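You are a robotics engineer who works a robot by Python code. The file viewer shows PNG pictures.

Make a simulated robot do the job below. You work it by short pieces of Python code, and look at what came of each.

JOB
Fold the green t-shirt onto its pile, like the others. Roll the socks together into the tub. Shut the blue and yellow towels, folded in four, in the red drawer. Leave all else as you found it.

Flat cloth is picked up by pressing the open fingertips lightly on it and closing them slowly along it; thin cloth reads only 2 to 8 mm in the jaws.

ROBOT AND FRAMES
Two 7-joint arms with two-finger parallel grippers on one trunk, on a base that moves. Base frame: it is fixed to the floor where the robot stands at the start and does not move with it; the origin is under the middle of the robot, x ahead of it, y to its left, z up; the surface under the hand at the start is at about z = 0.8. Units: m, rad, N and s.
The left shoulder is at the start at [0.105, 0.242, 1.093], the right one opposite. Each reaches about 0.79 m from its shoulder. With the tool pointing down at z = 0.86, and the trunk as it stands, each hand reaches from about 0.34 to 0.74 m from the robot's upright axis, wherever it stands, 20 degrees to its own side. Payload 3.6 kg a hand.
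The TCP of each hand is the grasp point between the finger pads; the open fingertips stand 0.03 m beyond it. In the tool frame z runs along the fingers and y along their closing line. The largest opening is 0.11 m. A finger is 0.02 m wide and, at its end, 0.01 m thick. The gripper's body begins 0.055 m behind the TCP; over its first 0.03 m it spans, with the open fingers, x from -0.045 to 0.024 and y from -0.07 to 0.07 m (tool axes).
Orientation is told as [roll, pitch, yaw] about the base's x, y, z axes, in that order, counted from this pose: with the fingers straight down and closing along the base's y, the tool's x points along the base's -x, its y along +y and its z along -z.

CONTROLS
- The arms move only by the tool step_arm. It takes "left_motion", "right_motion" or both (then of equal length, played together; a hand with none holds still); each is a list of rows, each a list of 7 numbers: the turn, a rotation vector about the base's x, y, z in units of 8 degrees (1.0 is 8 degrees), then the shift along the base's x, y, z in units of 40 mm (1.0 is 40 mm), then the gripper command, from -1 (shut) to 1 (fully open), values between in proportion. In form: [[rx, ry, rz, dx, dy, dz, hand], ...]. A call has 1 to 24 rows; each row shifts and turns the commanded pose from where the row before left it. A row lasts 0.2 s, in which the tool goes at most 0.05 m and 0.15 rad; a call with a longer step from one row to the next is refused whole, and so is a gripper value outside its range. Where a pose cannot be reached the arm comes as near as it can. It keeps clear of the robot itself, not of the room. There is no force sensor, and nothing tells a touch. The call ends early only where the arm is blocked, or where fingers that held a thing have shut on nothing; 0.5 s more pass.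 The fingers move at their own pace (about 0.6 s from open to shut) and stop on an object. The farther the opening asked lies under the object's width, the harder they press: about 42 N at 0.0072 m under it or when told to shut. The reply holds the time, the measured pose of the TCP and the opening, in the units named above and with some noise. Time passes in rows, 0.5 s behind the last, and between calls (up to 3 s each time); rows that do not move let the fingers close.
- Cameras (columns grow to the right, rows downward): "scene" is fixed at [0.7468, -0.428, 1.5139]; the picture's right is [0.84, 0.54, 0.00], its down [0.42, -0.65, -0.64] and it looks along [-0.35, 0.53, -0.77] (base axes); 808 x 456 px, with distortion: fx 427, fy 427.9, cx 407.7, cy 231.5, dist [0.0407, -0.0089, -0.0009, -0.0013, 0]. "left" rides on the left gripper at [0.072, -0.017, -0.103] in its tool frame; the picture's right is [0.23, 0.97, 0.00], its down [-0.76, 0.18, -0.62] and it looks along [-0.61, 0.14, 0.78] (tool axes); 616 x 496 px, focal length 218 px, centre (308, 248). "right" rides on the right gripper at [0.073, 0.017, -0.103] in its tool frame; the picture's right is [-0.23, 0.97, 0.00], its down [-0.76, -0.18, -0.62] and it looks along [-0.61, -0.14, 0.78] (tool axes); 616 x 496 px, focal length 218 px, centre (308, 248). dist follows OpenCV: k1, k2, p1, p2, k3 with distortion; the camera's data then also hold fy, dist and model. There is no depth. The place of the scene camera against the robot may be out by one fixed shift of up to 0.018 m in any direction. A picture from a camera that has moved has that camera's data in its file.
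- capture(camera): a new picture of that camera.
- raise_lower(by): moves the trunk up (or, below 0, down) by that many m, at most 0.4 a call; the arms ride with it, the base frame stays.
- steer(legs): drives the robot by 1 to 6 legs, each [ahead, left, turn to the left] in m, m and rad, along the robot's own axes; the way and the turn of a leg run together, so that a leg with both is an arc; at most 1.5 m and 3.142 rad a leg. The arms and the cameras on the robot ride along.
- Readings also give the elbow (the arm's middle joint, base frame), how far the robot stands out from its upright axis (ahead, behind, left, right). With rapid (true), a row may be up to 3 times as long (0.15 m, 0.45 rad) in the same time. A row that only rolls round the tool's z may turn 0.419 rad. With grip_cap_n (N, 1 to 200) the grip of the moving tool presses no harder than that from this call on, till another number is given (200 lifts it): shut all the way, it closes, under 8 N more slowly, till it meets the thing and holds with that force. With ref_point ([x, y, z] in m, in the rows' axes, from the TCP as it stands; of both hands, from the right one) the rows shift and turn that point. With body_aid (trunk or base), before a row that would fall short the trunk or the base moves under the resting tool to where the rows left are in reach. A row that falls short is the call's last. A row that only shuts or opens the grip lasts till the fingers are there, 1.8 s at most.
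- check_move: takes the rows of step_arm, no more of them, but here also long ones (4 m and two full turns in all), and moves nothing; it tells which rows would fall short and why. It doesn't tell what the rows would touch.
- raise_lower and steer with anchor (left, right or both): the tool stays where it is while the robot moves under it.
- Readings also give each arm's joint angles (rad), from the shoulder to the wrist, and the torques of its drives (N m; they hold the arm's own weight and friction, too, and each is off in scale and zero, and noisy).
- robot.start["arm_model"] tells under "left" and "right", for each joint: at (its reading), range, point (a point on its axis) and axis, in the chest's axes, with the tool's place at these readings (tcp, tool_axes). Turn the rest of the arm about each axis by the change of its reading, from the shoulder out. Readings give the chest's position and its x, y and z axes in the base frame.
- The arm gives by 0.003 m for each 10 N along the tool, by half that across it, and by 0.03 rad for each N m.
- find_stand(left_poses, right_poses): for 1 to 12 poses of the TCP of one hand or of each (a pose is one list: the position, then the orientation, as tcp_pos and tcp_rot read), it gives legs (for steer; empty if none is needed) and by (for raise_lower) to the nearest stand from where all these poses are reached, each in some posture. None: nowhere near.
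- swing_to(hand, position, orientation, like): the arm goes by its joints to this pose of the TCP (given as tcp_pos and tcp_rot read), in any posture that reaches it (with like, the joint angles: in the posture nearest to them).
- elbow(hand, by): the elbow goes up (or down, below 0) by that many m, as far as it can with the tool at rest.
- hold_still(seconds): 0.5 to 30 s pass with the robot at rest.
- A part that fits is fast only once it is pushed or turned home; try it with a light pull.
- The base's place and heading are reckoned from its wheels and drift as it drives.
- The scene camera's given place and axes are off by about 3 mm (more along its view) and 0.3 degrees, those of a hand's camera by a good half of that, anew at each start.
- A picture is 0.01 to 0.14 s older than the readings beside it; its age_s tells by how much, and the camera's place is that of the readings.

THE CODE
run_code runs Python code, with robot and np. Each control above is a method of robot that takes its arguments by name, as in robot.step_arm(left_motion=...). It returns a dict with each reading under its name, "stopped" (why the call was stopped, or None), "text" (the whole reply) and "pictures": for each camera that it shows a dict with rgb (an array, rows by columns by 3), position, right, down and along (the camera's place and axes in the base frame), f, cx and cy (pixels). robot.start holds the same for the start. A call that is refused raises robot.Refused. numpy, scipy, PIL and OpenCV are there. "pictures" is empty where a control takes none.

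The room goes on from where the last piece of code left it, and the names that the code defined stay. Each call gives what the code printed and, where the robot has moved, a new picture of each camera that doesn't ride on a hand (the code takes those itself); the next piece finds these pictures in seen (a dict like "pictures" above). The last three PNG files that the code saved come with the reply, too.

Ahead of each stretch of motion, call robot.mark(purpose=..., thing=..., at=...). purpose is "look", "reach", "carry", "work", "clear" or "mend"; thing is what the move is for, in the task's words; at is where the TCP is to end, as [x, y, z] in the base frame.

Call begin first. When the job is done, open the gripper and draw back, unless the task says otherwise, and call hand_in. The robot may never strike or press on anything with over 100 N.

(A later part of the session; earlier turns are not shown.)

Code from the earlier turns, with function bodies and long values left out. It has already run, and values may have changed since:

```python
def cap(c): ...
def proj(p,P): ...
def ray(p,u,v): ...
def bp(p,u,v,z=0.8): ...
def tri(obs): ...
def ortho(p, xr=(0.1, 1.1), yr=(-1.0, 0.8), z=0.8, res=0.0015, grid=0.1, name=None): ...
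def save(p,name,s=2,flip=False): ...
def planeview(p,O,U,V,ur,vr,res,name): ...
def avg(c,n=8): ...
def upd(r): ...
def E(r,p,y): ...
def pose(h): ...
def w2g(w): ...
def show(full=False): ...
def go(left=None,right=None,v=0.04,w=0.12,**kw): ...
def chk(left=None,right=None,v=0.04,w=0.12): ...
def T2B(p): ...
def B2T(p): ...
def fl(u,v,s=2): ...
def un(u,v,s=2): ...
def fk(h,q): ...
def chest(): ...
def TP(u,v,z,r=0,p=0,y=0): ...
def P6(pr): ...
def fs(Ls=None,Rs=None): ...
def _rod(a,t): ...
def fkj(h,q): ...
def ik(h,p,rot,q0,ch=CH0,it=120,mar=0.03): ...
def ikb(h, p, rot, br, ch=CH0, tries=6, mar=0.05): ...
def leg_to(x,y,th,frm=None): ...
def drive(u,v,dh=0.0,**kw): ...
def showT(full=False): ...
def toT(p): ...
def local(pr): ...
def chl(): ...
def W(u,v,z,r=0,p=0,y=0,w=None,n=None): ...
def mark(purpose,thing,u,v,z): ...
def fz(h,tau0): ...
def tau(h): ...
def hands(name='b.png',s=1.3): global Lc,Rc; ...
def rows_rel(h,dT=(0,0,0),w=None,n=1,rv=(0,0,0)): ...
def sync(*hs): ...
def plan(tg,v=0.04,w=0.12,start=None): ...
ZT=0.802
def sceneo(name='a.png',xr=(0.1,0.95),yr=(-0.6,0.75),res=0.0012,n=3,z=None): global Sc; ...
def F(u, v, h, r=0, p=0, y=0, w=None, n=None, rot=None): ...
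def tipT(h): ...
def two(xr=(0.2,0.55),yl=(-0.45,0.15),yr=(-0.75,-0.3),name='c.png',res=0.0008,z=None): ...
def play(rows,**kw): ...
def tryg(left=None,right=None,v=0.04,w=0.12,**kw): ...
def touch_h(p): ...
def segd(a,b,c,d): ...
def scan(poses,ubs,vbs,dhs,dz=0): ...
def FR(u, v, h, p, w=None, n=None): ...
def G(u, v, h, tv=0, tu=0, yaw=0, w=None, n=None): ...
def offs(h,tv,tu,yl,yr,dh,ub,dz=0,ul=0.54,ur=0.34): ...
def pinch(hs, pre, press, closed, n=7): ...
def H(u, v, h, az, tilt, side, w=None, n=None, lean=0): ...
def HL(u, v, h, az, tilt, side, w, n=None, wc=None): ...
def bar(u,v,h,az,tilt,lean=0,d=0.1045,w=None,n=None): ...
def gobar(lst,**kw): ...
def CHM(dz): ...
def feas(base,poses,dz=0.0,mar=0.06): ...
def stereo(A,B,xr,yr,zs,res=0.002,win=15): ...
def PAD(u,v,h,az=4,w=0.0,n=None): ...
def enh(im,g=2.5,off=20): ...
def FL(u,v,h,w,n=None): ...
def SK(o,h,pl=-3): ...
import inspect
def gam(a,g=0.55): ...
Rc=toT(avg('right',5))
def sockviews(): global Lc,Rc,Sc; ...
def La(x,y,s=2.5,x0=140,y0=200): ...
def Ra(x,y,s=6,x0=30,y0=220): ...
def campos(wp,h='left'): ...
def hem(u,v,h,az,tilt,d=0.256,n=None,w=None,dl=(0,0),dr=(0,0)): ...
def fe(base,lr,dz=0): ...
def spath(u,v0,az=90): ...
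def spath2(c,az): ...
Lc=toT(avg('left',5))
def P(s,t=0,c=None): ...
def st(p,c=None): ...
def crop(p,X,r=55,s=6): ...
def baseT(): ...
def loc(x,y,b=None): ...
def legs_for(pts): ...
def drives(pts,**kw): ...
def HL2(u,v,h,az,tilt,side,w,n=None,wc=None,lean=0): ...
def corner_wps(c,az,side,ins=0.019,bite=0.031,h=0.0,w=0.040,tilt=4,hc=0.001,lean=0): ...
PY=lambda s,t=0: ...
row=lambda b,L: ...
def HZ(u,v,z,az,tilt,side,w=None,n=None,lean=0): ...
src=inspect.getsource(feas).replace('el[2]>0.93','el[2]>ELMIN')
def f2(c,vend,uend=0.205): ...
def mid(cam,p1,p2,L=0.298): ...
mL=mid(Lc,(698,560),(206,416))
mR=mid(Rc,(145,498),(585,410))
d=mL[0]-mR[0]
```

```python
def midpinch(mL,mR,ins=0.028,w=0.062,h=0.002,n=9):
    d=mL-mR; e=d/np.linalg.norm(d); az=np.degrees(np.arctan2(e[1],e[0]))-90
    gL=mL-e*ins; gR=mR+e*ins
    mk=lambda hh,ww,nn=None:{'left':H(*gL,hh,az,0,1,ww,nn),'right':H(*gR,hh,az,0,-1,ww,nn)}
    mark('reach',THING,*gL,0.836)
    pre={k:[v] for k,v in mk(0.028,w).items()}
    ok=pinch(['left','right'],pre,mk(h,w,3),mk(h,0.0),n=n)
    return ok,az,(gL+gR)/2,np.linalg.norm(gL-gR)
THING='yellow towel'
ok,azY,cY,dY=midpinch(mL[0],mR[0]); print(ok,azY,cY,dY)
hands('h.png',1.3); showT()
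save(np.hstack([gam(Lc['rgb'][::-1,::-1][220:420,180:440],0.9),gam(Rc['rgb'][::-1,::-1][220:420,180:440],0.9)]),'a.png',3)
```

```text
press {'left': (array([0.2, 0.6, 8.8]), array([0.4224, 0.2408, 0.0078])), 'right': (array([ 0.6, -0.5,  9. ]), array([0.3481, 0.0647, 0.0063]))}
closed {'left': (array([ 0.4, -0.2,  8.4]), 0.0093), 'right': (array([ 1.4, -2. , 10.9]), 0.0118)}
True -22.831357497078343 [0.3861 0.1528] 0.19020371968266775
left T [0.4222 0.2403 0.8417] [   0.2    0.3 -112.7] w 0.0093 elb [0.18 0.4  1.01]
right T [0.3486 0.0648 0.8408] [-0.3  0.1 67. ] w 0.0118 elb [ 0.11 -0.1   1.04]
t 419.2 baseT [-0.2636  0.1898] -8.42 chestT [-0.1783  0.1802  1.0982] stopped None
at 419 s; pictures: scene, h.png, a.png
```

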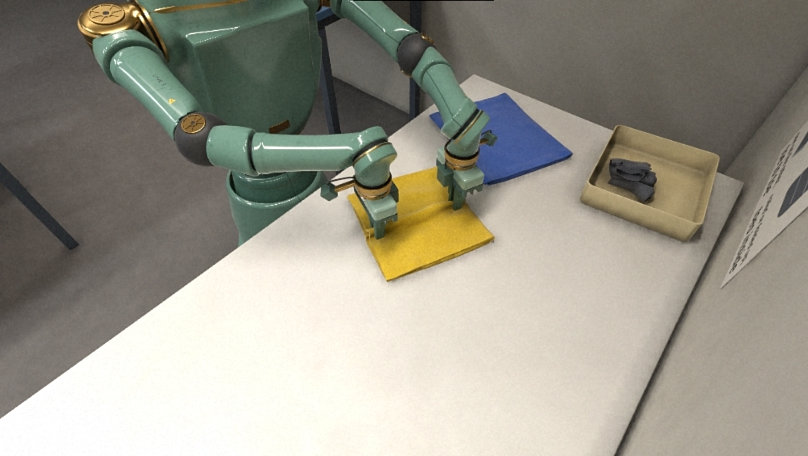

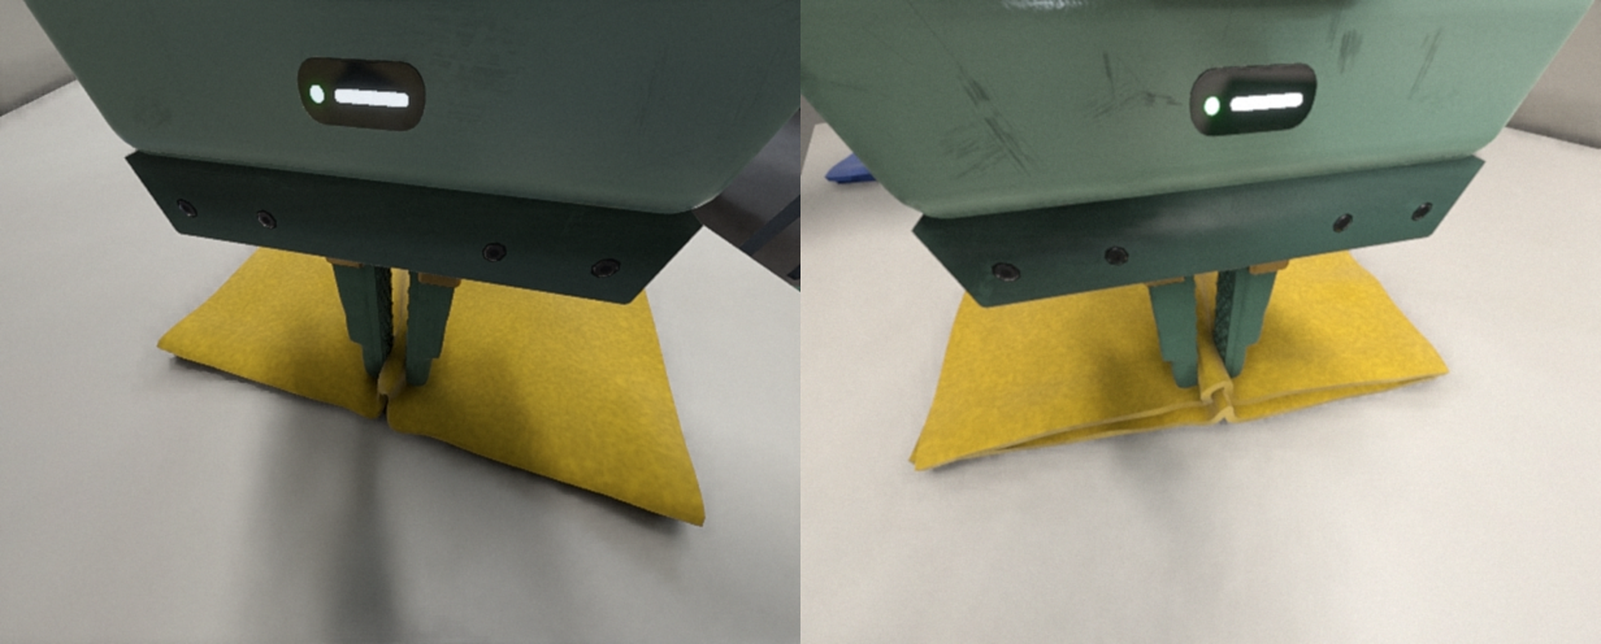

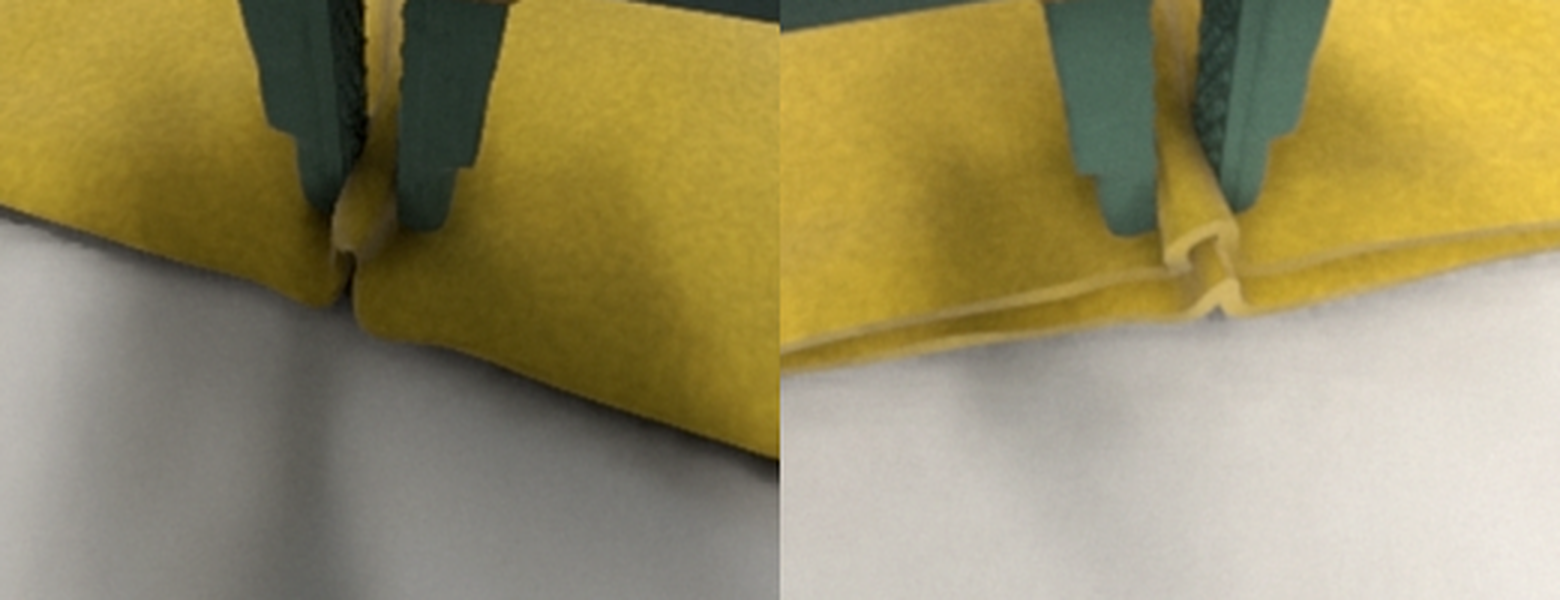

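```python
mark('work','yellow towel',0.385,0.29,0.99)
print(gobar([hem(*cY,0.06,azY,3,d=dY+0.002),hem(cY[0]-0.002,cY[1]+0.004,0.145,azY+4,10,d=dY+0.003),hem(0.385,0.19,0.16,0,16,d=dY+0.003)],v=0.02,w=0.08))
hands('h.png',1.3); hands('h.png',1.3); showT()
Sc=toT(avg('scene',3)); save(Sc['rgb'][90:290,320:540],'a.png',4)
```

```text
True
left T [0.376 0.287 0.993] [ 15.7   0.1 -90.3] w 0.0081 elb [0.18 0.51 1.07]
right T [0.3768 0.0931 0.9925] [-15.9   0.   89.7] w 0.0102 elb [ 0.12 -0.1   1.1 ]
t 422.3 baseT [-0.2636  0.1898] -8.42 chestT [-0.1764  0.1801  1.0979] stopped None
at 424 s; pictures: scene, h.png, a.png
```

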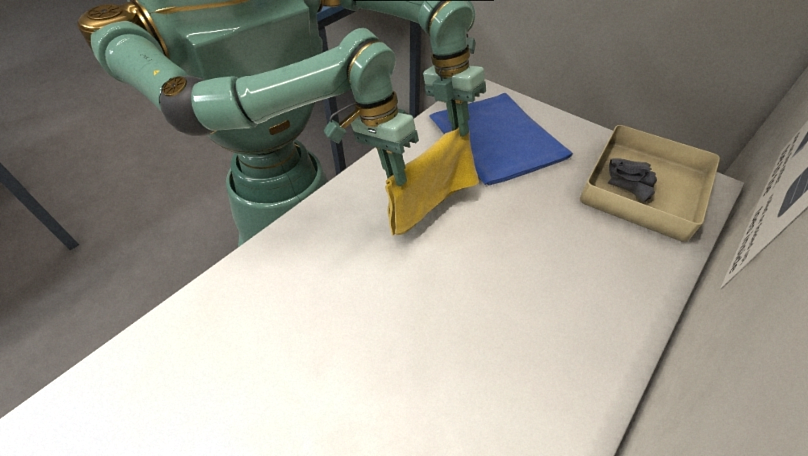

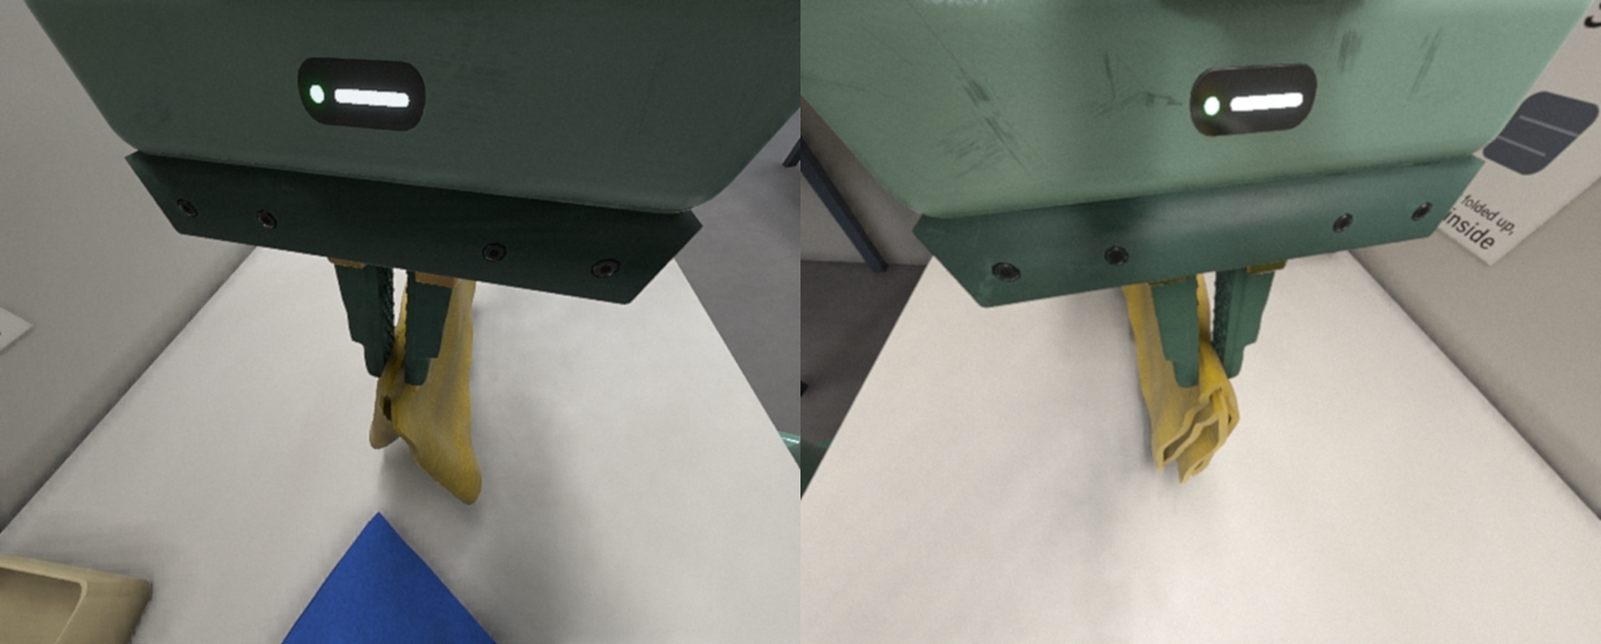

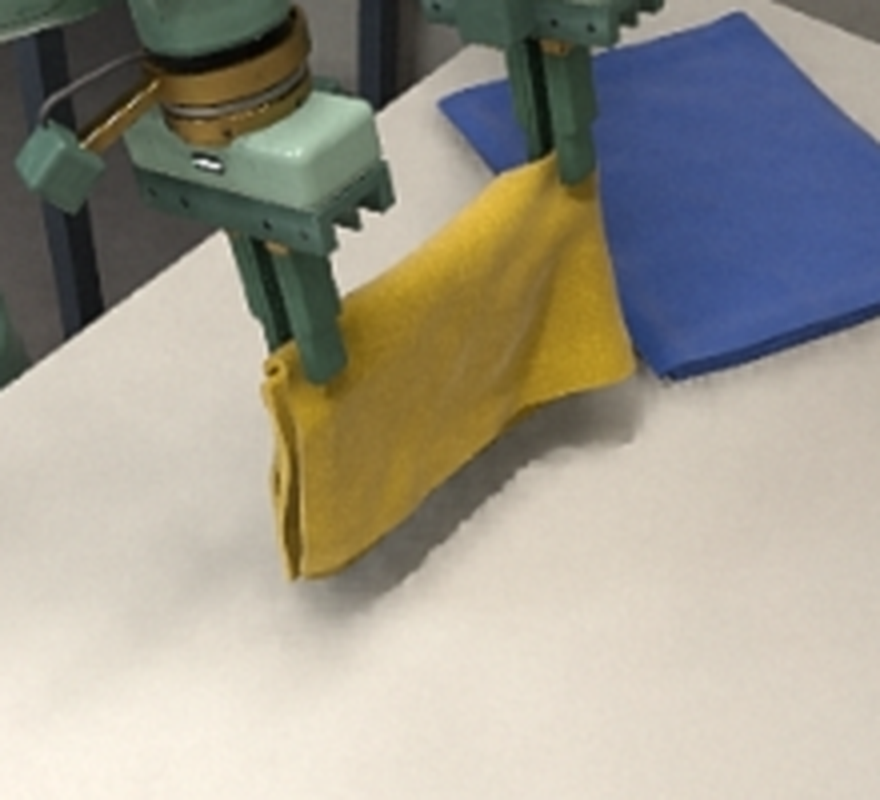

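```python
S1=dict(Sc); S1['position']=Sc['position']+np.array([-0.016,-0.004,0])
print('far',tri([(Lc,*fl(375,447,1.3)),(S1,320+635/4,90+375/4)]))
for z in (0.025,0.035): print(z,bp(Lc,*fl(472,502,1.3),ZT+z),bp(Lc,*fl(375,447,1.3),ZT+z),bp(Lc,*fl(474,300,1.3),ZT+z),bp(Rc,*fl(385,482,1.3),ZT+z),bp(Rc,*fl(360,468,1.3),ZT+z))
print(tri([(Rc,*fl(385,482,1.3)),(S1,320+295/4,90+580/4)]))
print(bp(Lc,*fl(379,513,1.3),ZT+0.008))
```

```text
far (array([0.448 , 0.2966, 0.8358]), [0.005208553609063825, 0.0052085536090640105])
0.025 [0.3563 0.3191 0.827 ] [0.4474 0.2915 0.827 ] [0.3687 0.0999 0.827 ] [0.4024 0.0638 0.827 ] [0.3833 0.078  0.827 ]
0.035 [0.3554 0.3207 0.837 ] [0.443  0.2941 0.837 ] [0.3673 0.1098 0.837 ] [0.3997 0.0621 0.837 ] [0.3813 0.0757 0.837 ]
(array([0.4009, 0.0636, 0.8352]), [0.0013289274722649534, 0.001328927472264893])
[0.4349 0.3397 0.81  ]
at 424 s; pictures: none, as the robot has not moved
```

```python
D=dY+0.003; VY=0.185
mark('work','yellow towel',0.195,VY+0.097,0.85)
print(gobar([hem(0.372,VY+0.002,0.126,0,26,d=D),hem(0.335,VY,0.113,0,30,d=D),hem(0.275,VY,0.072,0,32,d=D),hem(0.212,VY,0.024,0,33,d=D)],v=0.022,w=0.1))
hands('h.png',1.3); showT()
Sc=toT(avg('scene',3)); save(Sc['rgb'][90:290,280:500],'a.png',4)
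```

```text
True
left T [0.1963 0.2825 0.8532] [ 33.   0. -90.] w 0.0077 elb [0.12 0.57 0.97]
right T [0.1956 0.0878 0.8532] [-32.7   0.1  90.2] w 0.0102 elb [ 0.07 -0.2   1.01]
t 427.7 baseT [-0.2636  0.1898] -8.42 chestT [-0.1767  0.1802  1.0981] stopped None
at 428 s; pictures: scene, h.png, a.png
```

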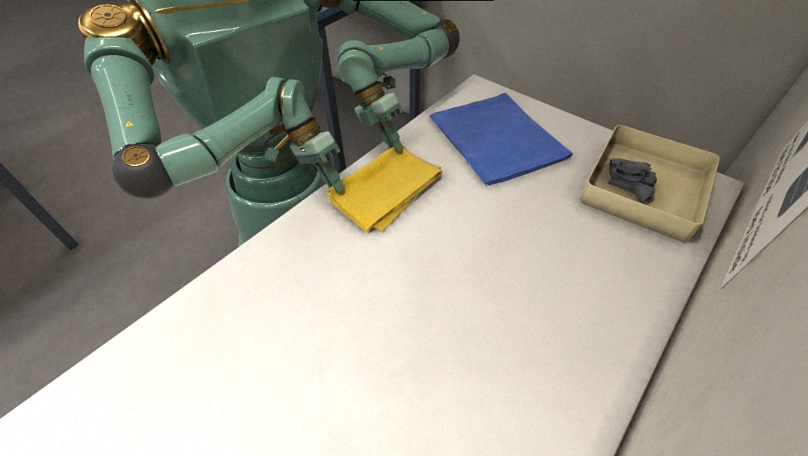

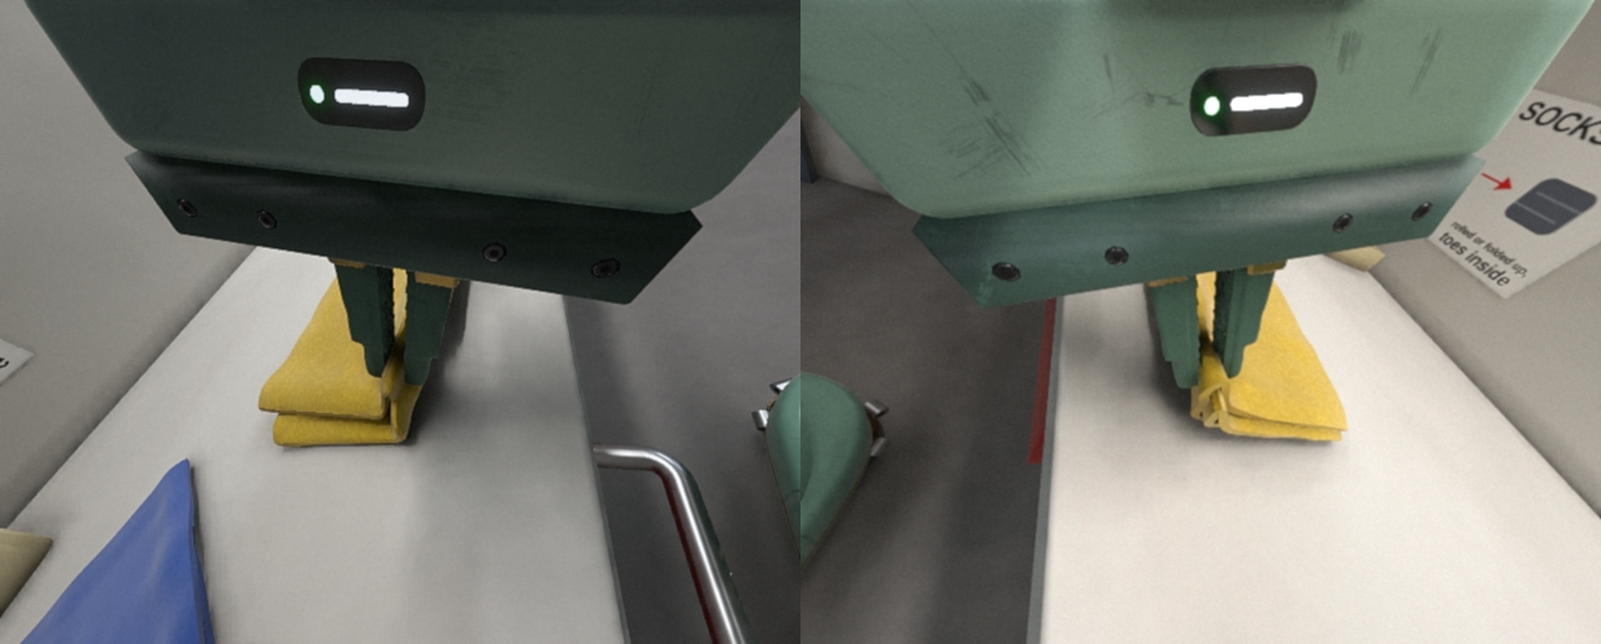

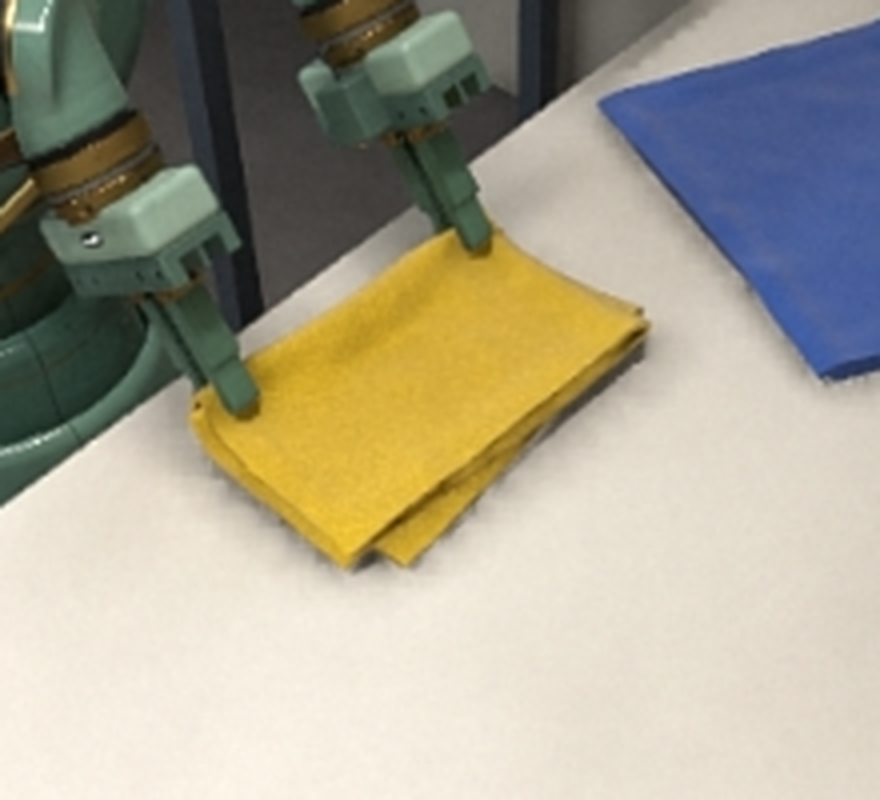

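```python
mark('clear','yellow towel',0.21,VY+0.1,0.94)
print(gobar([hem(0.211,VY,0.027,0,33,d=D,w=0.034,n=3),hem(0.193,VY,0.06,0,26,d=D,w=0.044,n=3),hem(0.225,VY,0.11,0,14,d=D,w=0.06)],v=0.03))
hands('h.png',1.3); showT()
Sc=toT(avg('scene',3)); save(Sc['rgb'][90:290,280:500],'a.png',4)
two((0.12,0.45),(0.0,0.42),(-0.02,0.40),'c.png',res=0.0006,z=ZT+0.01)
```

```text
True
left T [0.218  0.2822 0.9425] [ 14.    0.  -90.1] w 0.0598 elb [0.15 0.56 1.05]
right T [0.217  0.0875 0.9427] [-14.    0.2  90. ] w 0.0601 elb [ 0.09 -0.19  1.09]
t 430.0 baseT [-0.2636  0.1898] -8.42 chestT [-0.1766  0.1801  1.0975] stopped None
at 430 s; pictures: scene, h.png, a.png, c.png
```

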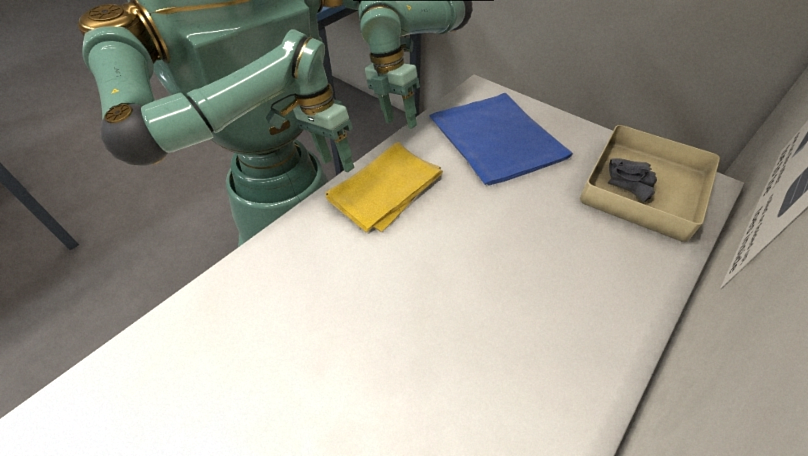

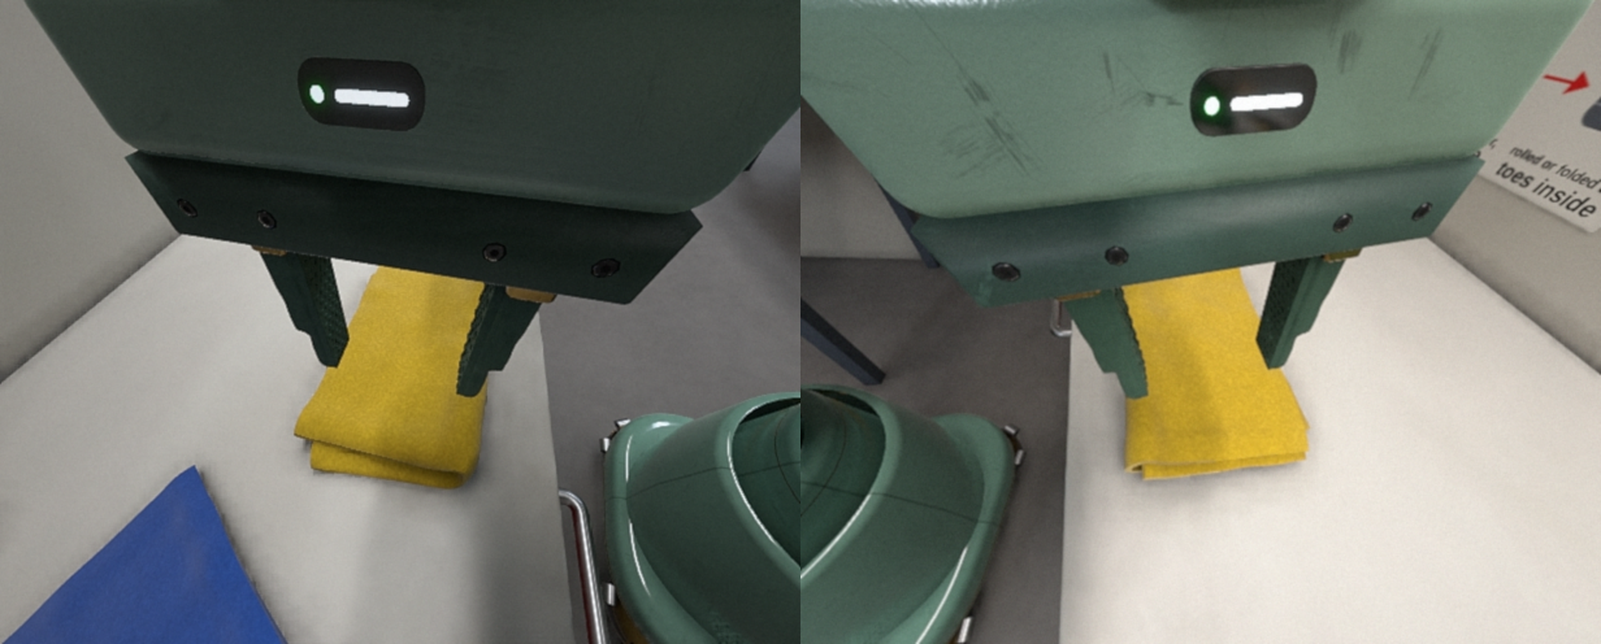

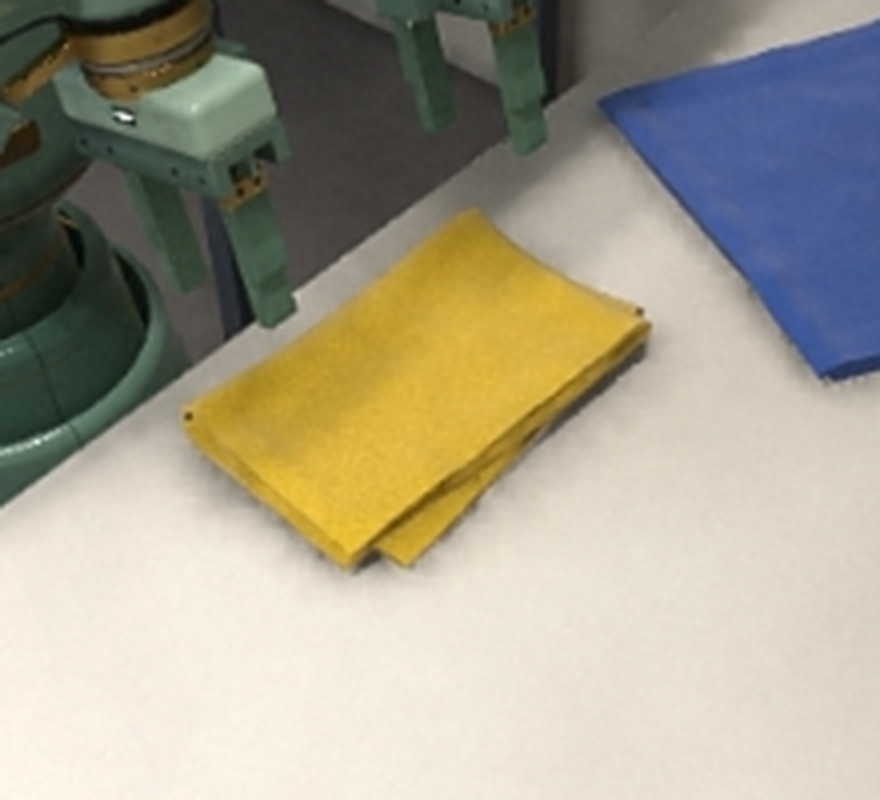

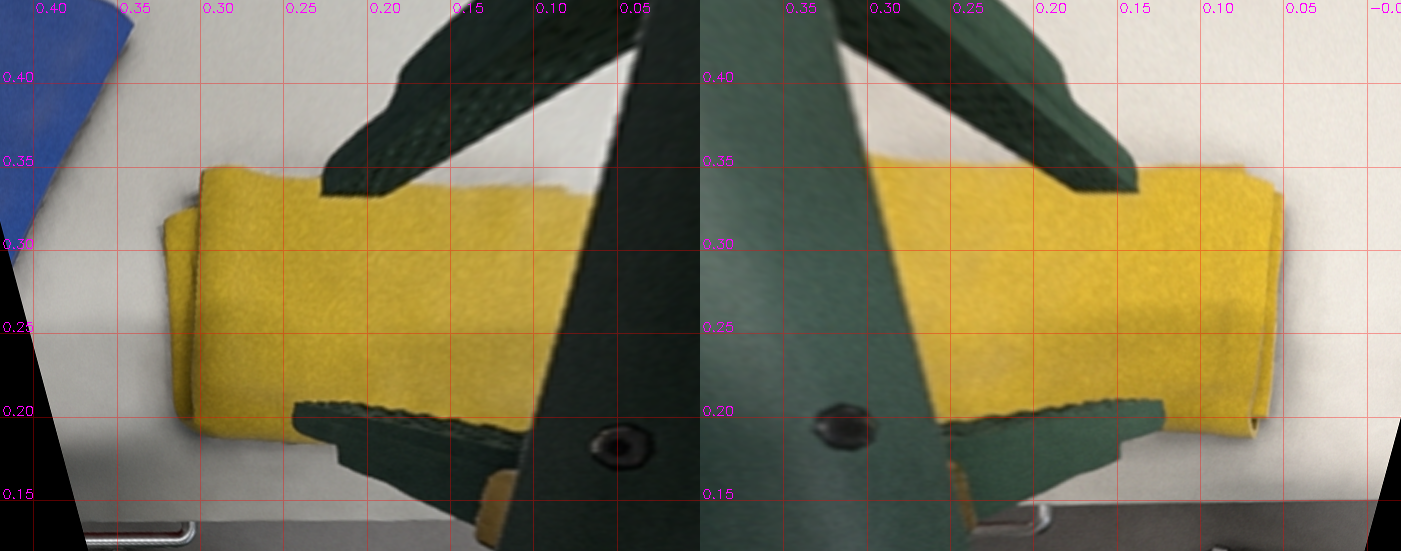

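```python
b=baseT()
def toloc(p): 
    a=np.radians(b[2]); d=p[:2]-b[:2]; return np.array([np.cos(a)*d[0]+np.sin(a)*d[1],-np.sin(a)*d[0]+np.cos(a)*d[1]]).round(3)
print('wheels',[toloc(bp(Lc,*fl(*q,1.3),0.06)) for q in [(604,440),(620,421),(608,594),(660,414)]],[toloc(bp(Rc,*fl(*q,1.3),0.06)) for q in [(222,455),(212,428),(170,630),(170,415)]])
print('leg',bp(Rc,*fl(77,381,1.3),0.0),bp(Rc,*fl(133,268,1.3),0.0))
for dh in (-14,-8,0):
  for ub in (-0.24,-0.27):
    print(dh,ub,[(vb,row((ub,vb,dh),f2((0.368,0.507),0.475,0.212))) for vb in (0.32,0.36,0.40,0.44,0.48,0.52)])
```

```text
wheels [array([ 0.162, -0.193]), array([ 0.119, -0.265]), array([0.166, 0.165]), array([ 0.018, -0.316])] [array([0.186, 0.175]), array([0.136, 0.254]), array([ 0.186, -0.176]), array([0.009, 0.294])]
leg [-0.5175  0.6607  0.    ] [-0.5256  1.2244  0.    ]
-14 -0.24 [(0.32, '...o..'), (0.36, '...o..'), (0.4, '..oo..'), (0.44, 'oooo..'), (0.48, 'oooo..'), (0.52, 'oooo..')]
-14 -0.27 [(0.32, '...o..'), (0.36, '...o..'), (0.4, '...o..'), (0.44, '.ooo..'), (0.48, 'oooo..'), (0.52, 'ooooo.')]
-8 -0.24 [(0.32, '...o..'), (0.36, '.ooo..'), (0.4, 'oooo..'), (0.44, 'oooo..'), (0.48, 'oooo..'), (0.52, 'ooooo.')]
-8 -0.27 [(0.32, '...o..'), (0.36, '..oo..'), (0.4, '.ooo..'), (0.44, 'oooo..'), (0.48, 'ooooo.'), (0.52, 'oooooo')]
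0 -0.24 [(0.32, 'oooo..'), (0.36, 'oooo..'), (0.4, 'oooo..'), (0.44, 'ooooo.'), (0.48, 'ooooo.'), (0.52, 'oooo..')]
0 -0.27 [(0.32, '.oooo.'), (0.36, 'ooooo.'), (0.4, 'ooooo.'), (0.44, 'oooooo'), (0.48, 'oooooo'), (0.52, 'oooooo')]
at 430 s; pictures: none, as the robot has not moved
```

```python
THING='blue towel'
mark('reach',THING,0.408,0.593,0.90)
drives([(-0.258,0.375,2)]); showT()
print(gobar([hem(0.362,0.515,0.075,-23,8,d=0.19,w=0.06)],v=0.04))
hands('h.png',1.3); showT()
two((0.15,0.65),(0.28,0.76),(0.28,0.76),'c.png',res=0.0007,z=ZT+0.008)
```

```text
left T [0.2024 0.5584 0.9426] [ 14.1  -0.1 -79.6] w 0.0598 elb [0.09 0.82 1.05]
right T [0.237  0.3666 0.9428] [-14.1   0.2 100.3] w 0.0601 elb [0.16 0.07 1.09]
t 431.9 baseT [-0.2579  0.3812] 1.89 chestT [-0.1671  0.3865  1.0974] stopped None
True
left T [0.3951 0.6026 0.909 ] [   7.8   -0.  -113. ] w 0.0598 elb [0.12 0.73 1.  ]
right T [0.3209 0.4281 0.9085] [-8.2  0.1 67.1] w 0.0601 elb [0.17 0.18 1.08]
t 434.1 baseT [-0.2578  0.3807] 1.83 chestT [-0.1666  0.3854  1.0966] stopped None
at 434 s; pictures: scene, h.png, c.png
```

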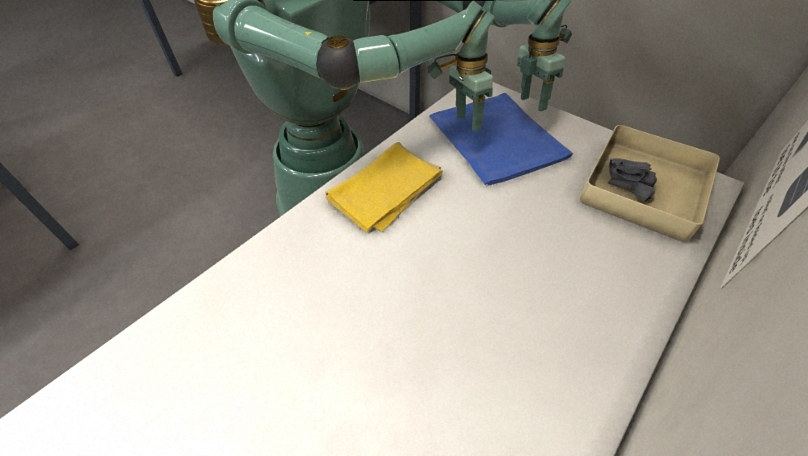

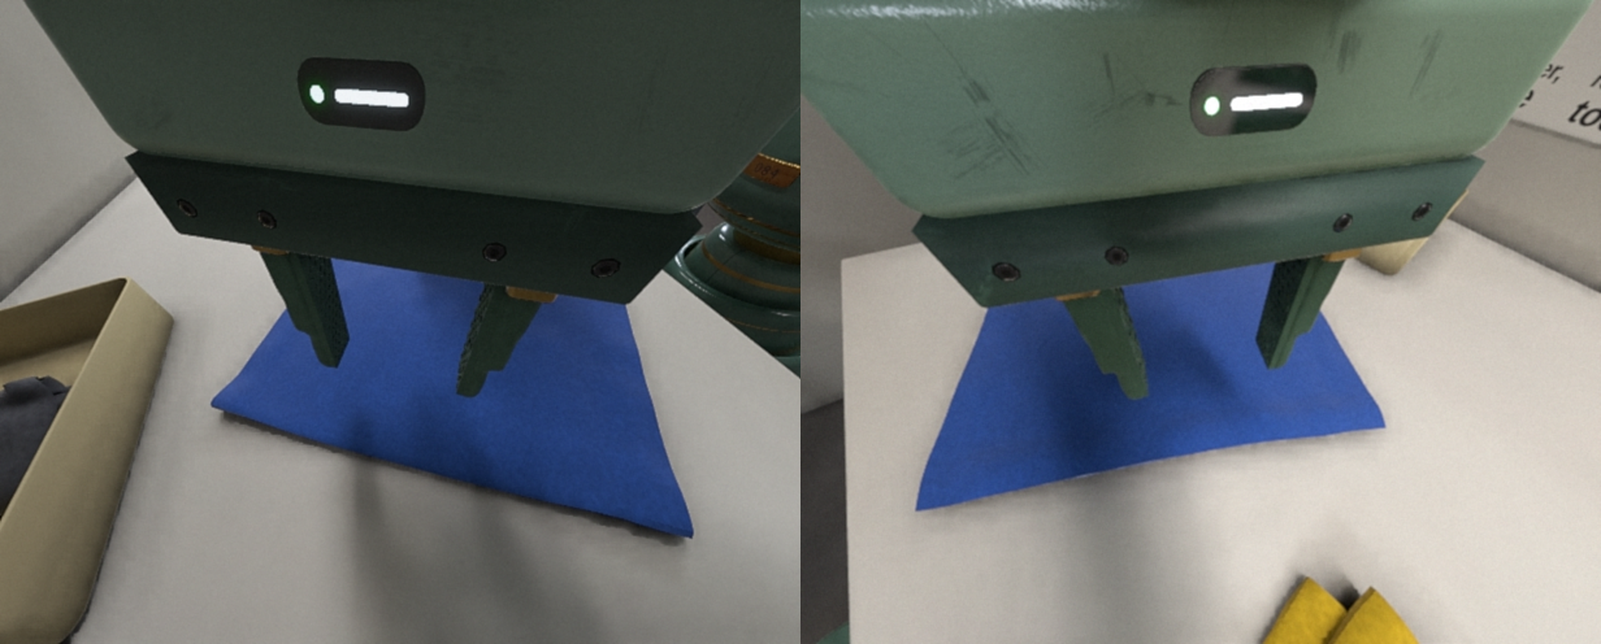

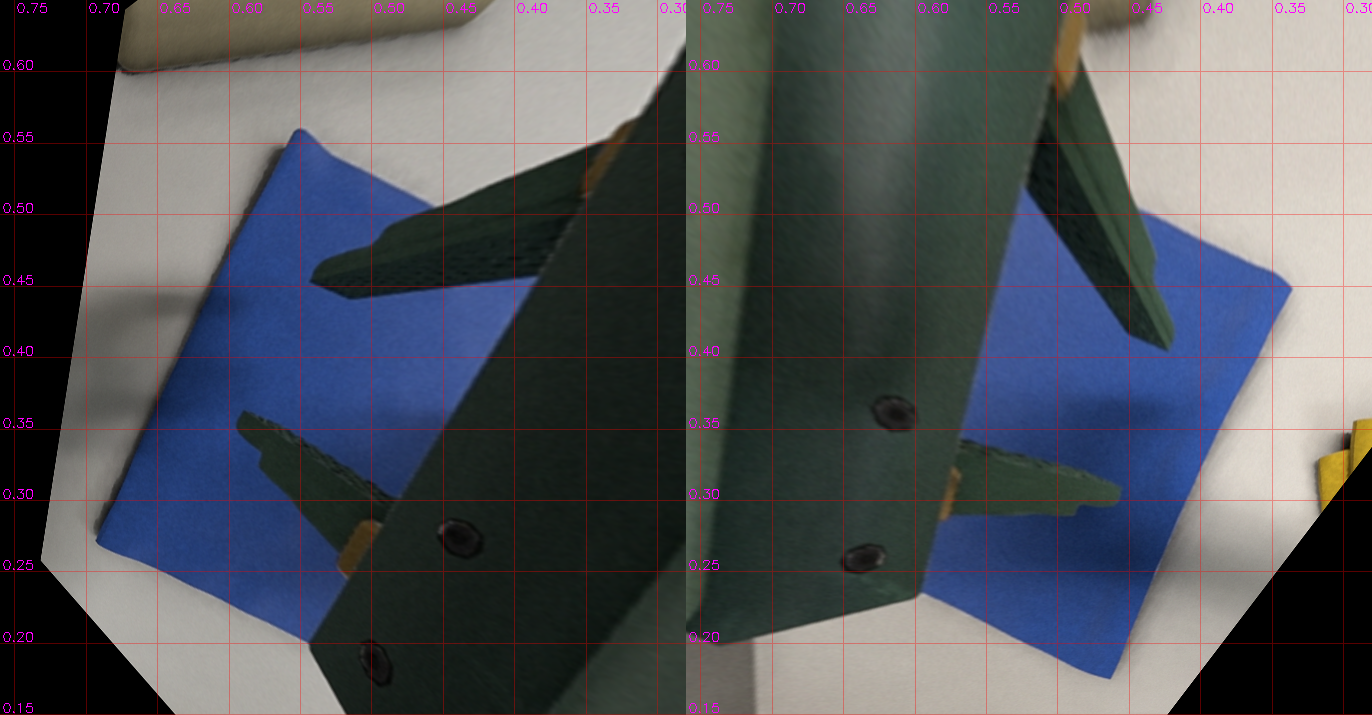

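```python
mL=mid(Lc,(692,536),(212,405)); mR=mid(Rc,(116,510),(586,427),0.300); print(mL,mR)
e=(mL[0]-mR[0])/np.linalg.norm(mL[0]-mR[0])
ok,azB,cBl,dB=midpinch(mL[0],mR[0]+e*0.004,ins=0.026,h=0.0025); print(ok,azB,cBl,dB)
hands('h.png',1.3); showT()
save(np.hstack([gam(Lc['rgb'][::-1,::-1][220:420,180:440],0.7),gam(Rc['rgb'][::-1,::-1][220:420,180:440],0.7)]),'a.png',3)
```

```text
(array([0.4133, 0.6268]), np.float64(0.022), np.float64(-25.923913774188815)) (array([0.3119, 0.3992]), np.float64(0.01), np.float64(-25.067796457819373))
press {'left': (array([-1.2,  0.5,  9.2]), array([0.402 , 0.6014, 0.0079])), 'right': (array([2.3, 1.7, 8.3]), array([0.3235, 0.4265, 0.0058]))}
closed {'left': (array([ 0.8, -0.9,  9.1]), 0.0087), 'right': (array([2. , 1.1, 7.6]), 0.0105)}
True -24.00495310125625 [0.3634 0.5148] 0.19312430024473087
left T [0.4019 0.6017 0.8427] [   0.2    0.  -114.1] w 0.0087 elb [0.13 0.7  0.99]
right T [0.3235 0.4266 0.8399] [-0.2 -0.3 65.9] w 0.0105 elb [0.17 0.18 1.04]
t 440.9 baseT [-0.2546  0.3792] 1.83 chestT [-0.1684  0.3848  1.0969] stopped None
at 441 s; pictures: scene, h.png, a.png
```

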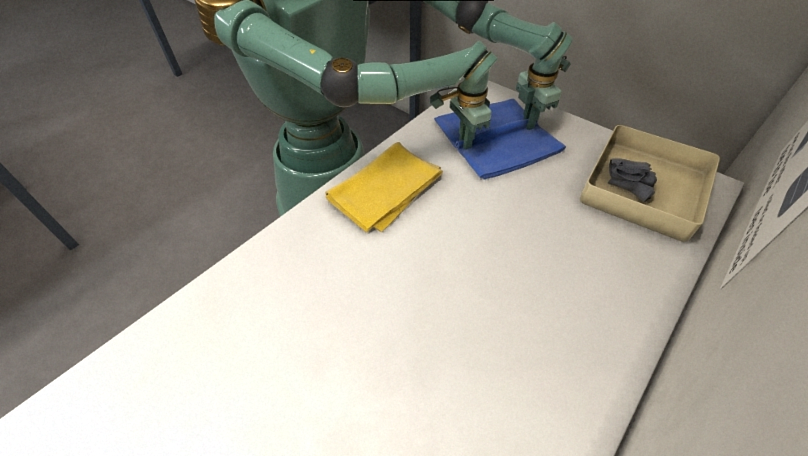

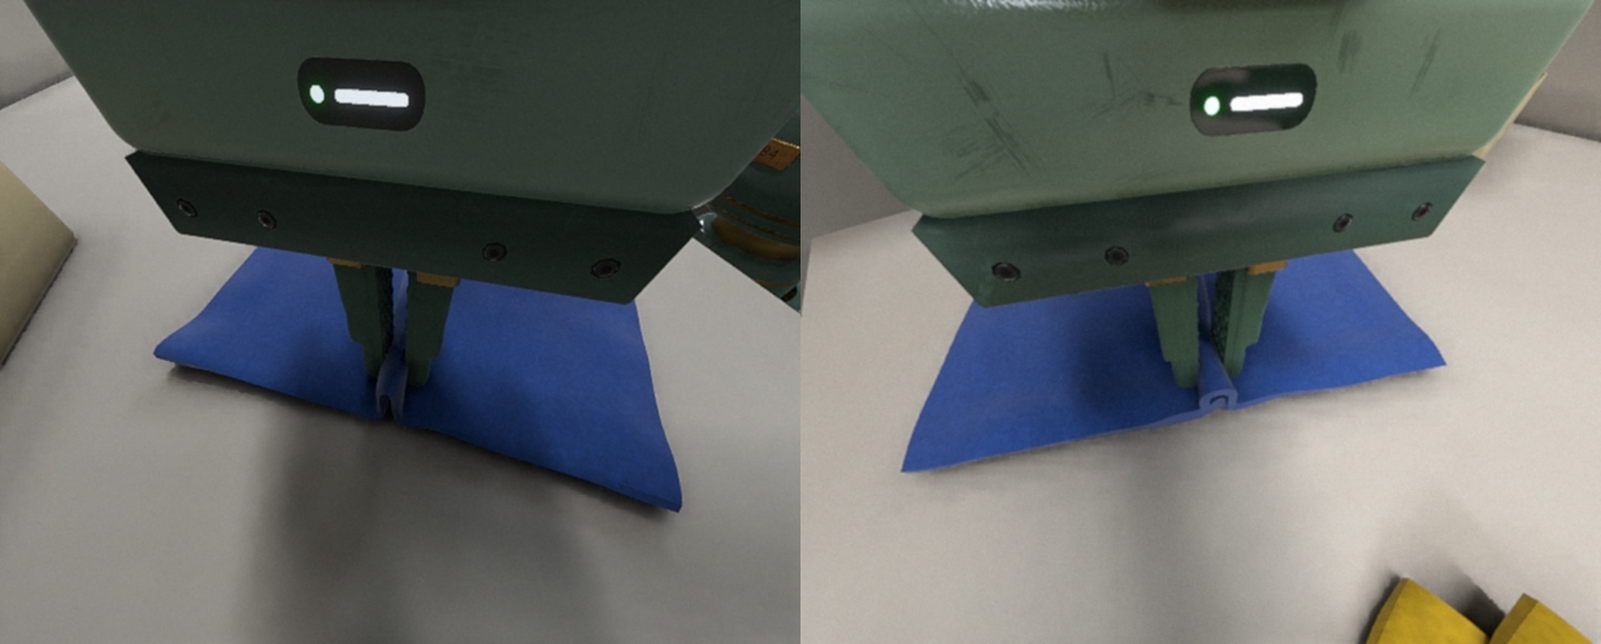

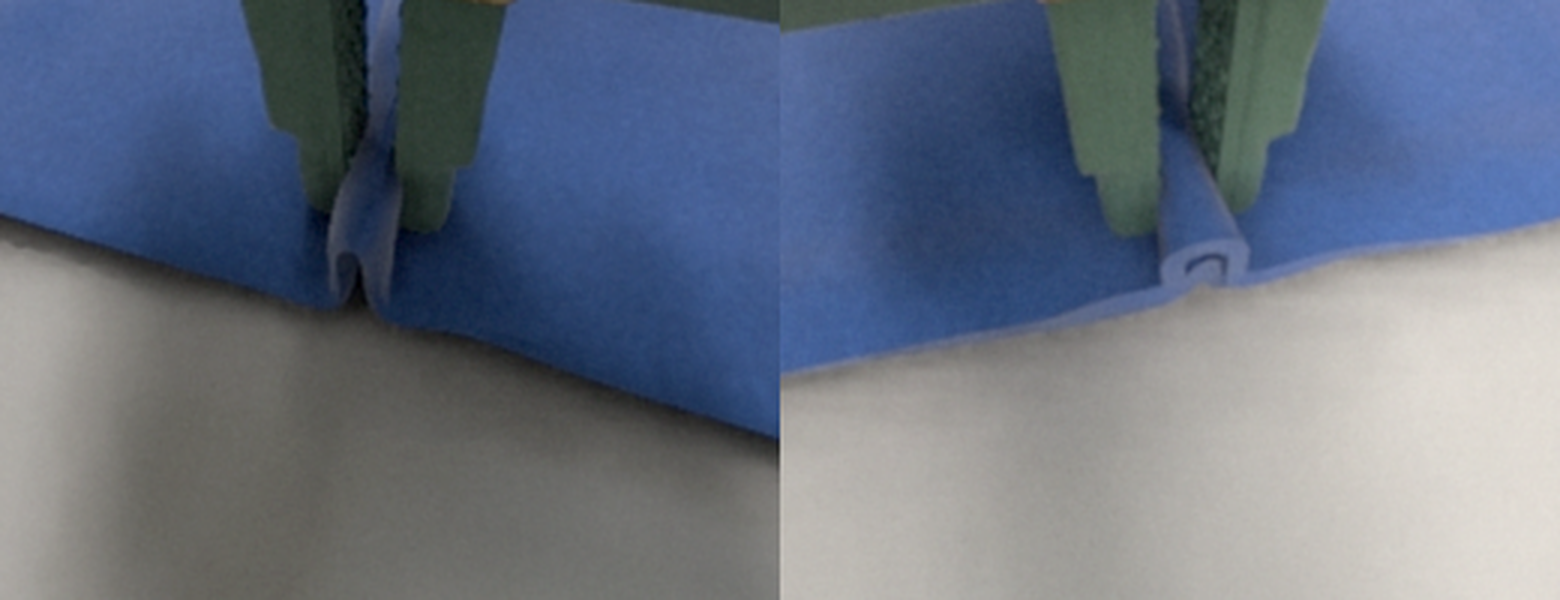

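```python
VB=0.485; D=dB+0.002
mark('work',THING,0.385,VB+0.097,0.99)
print(gobar([hem(*cBl,0.06,azB,3,d=D),hem(cBl[0]+0.004,cBl[1]-0.004,0.145,azB+4,10,d=D),hem(0.385,VB+0.003,0.158,0,18,d=D)],v=0.02,w=0.08))
hands('h.png',1.3); hands('h.png',1.3); showT()
Sc=toT(avg('scene',3)); save(gam(Sc['rgb'][30:200,400:600],0.8),'a.png',4)
```

```text
True
left T [0.3756 0.585  0.9908] [ 17.8   0.1 -90. ] w 0.0084 elb [0.12 0.76 1.04]
right T [0.3761 0.3904 0.9905] [-18.2  -0.2  89.8] w 0.0099 elb [0.17 0.15 1.11]
t 444.0 baseT [-0.2546  0.3792] 1.83 chestT [-0.1666  0.3856  1.0965] stopped None
at 446 s; pictures: scene, h.png, a.png
```

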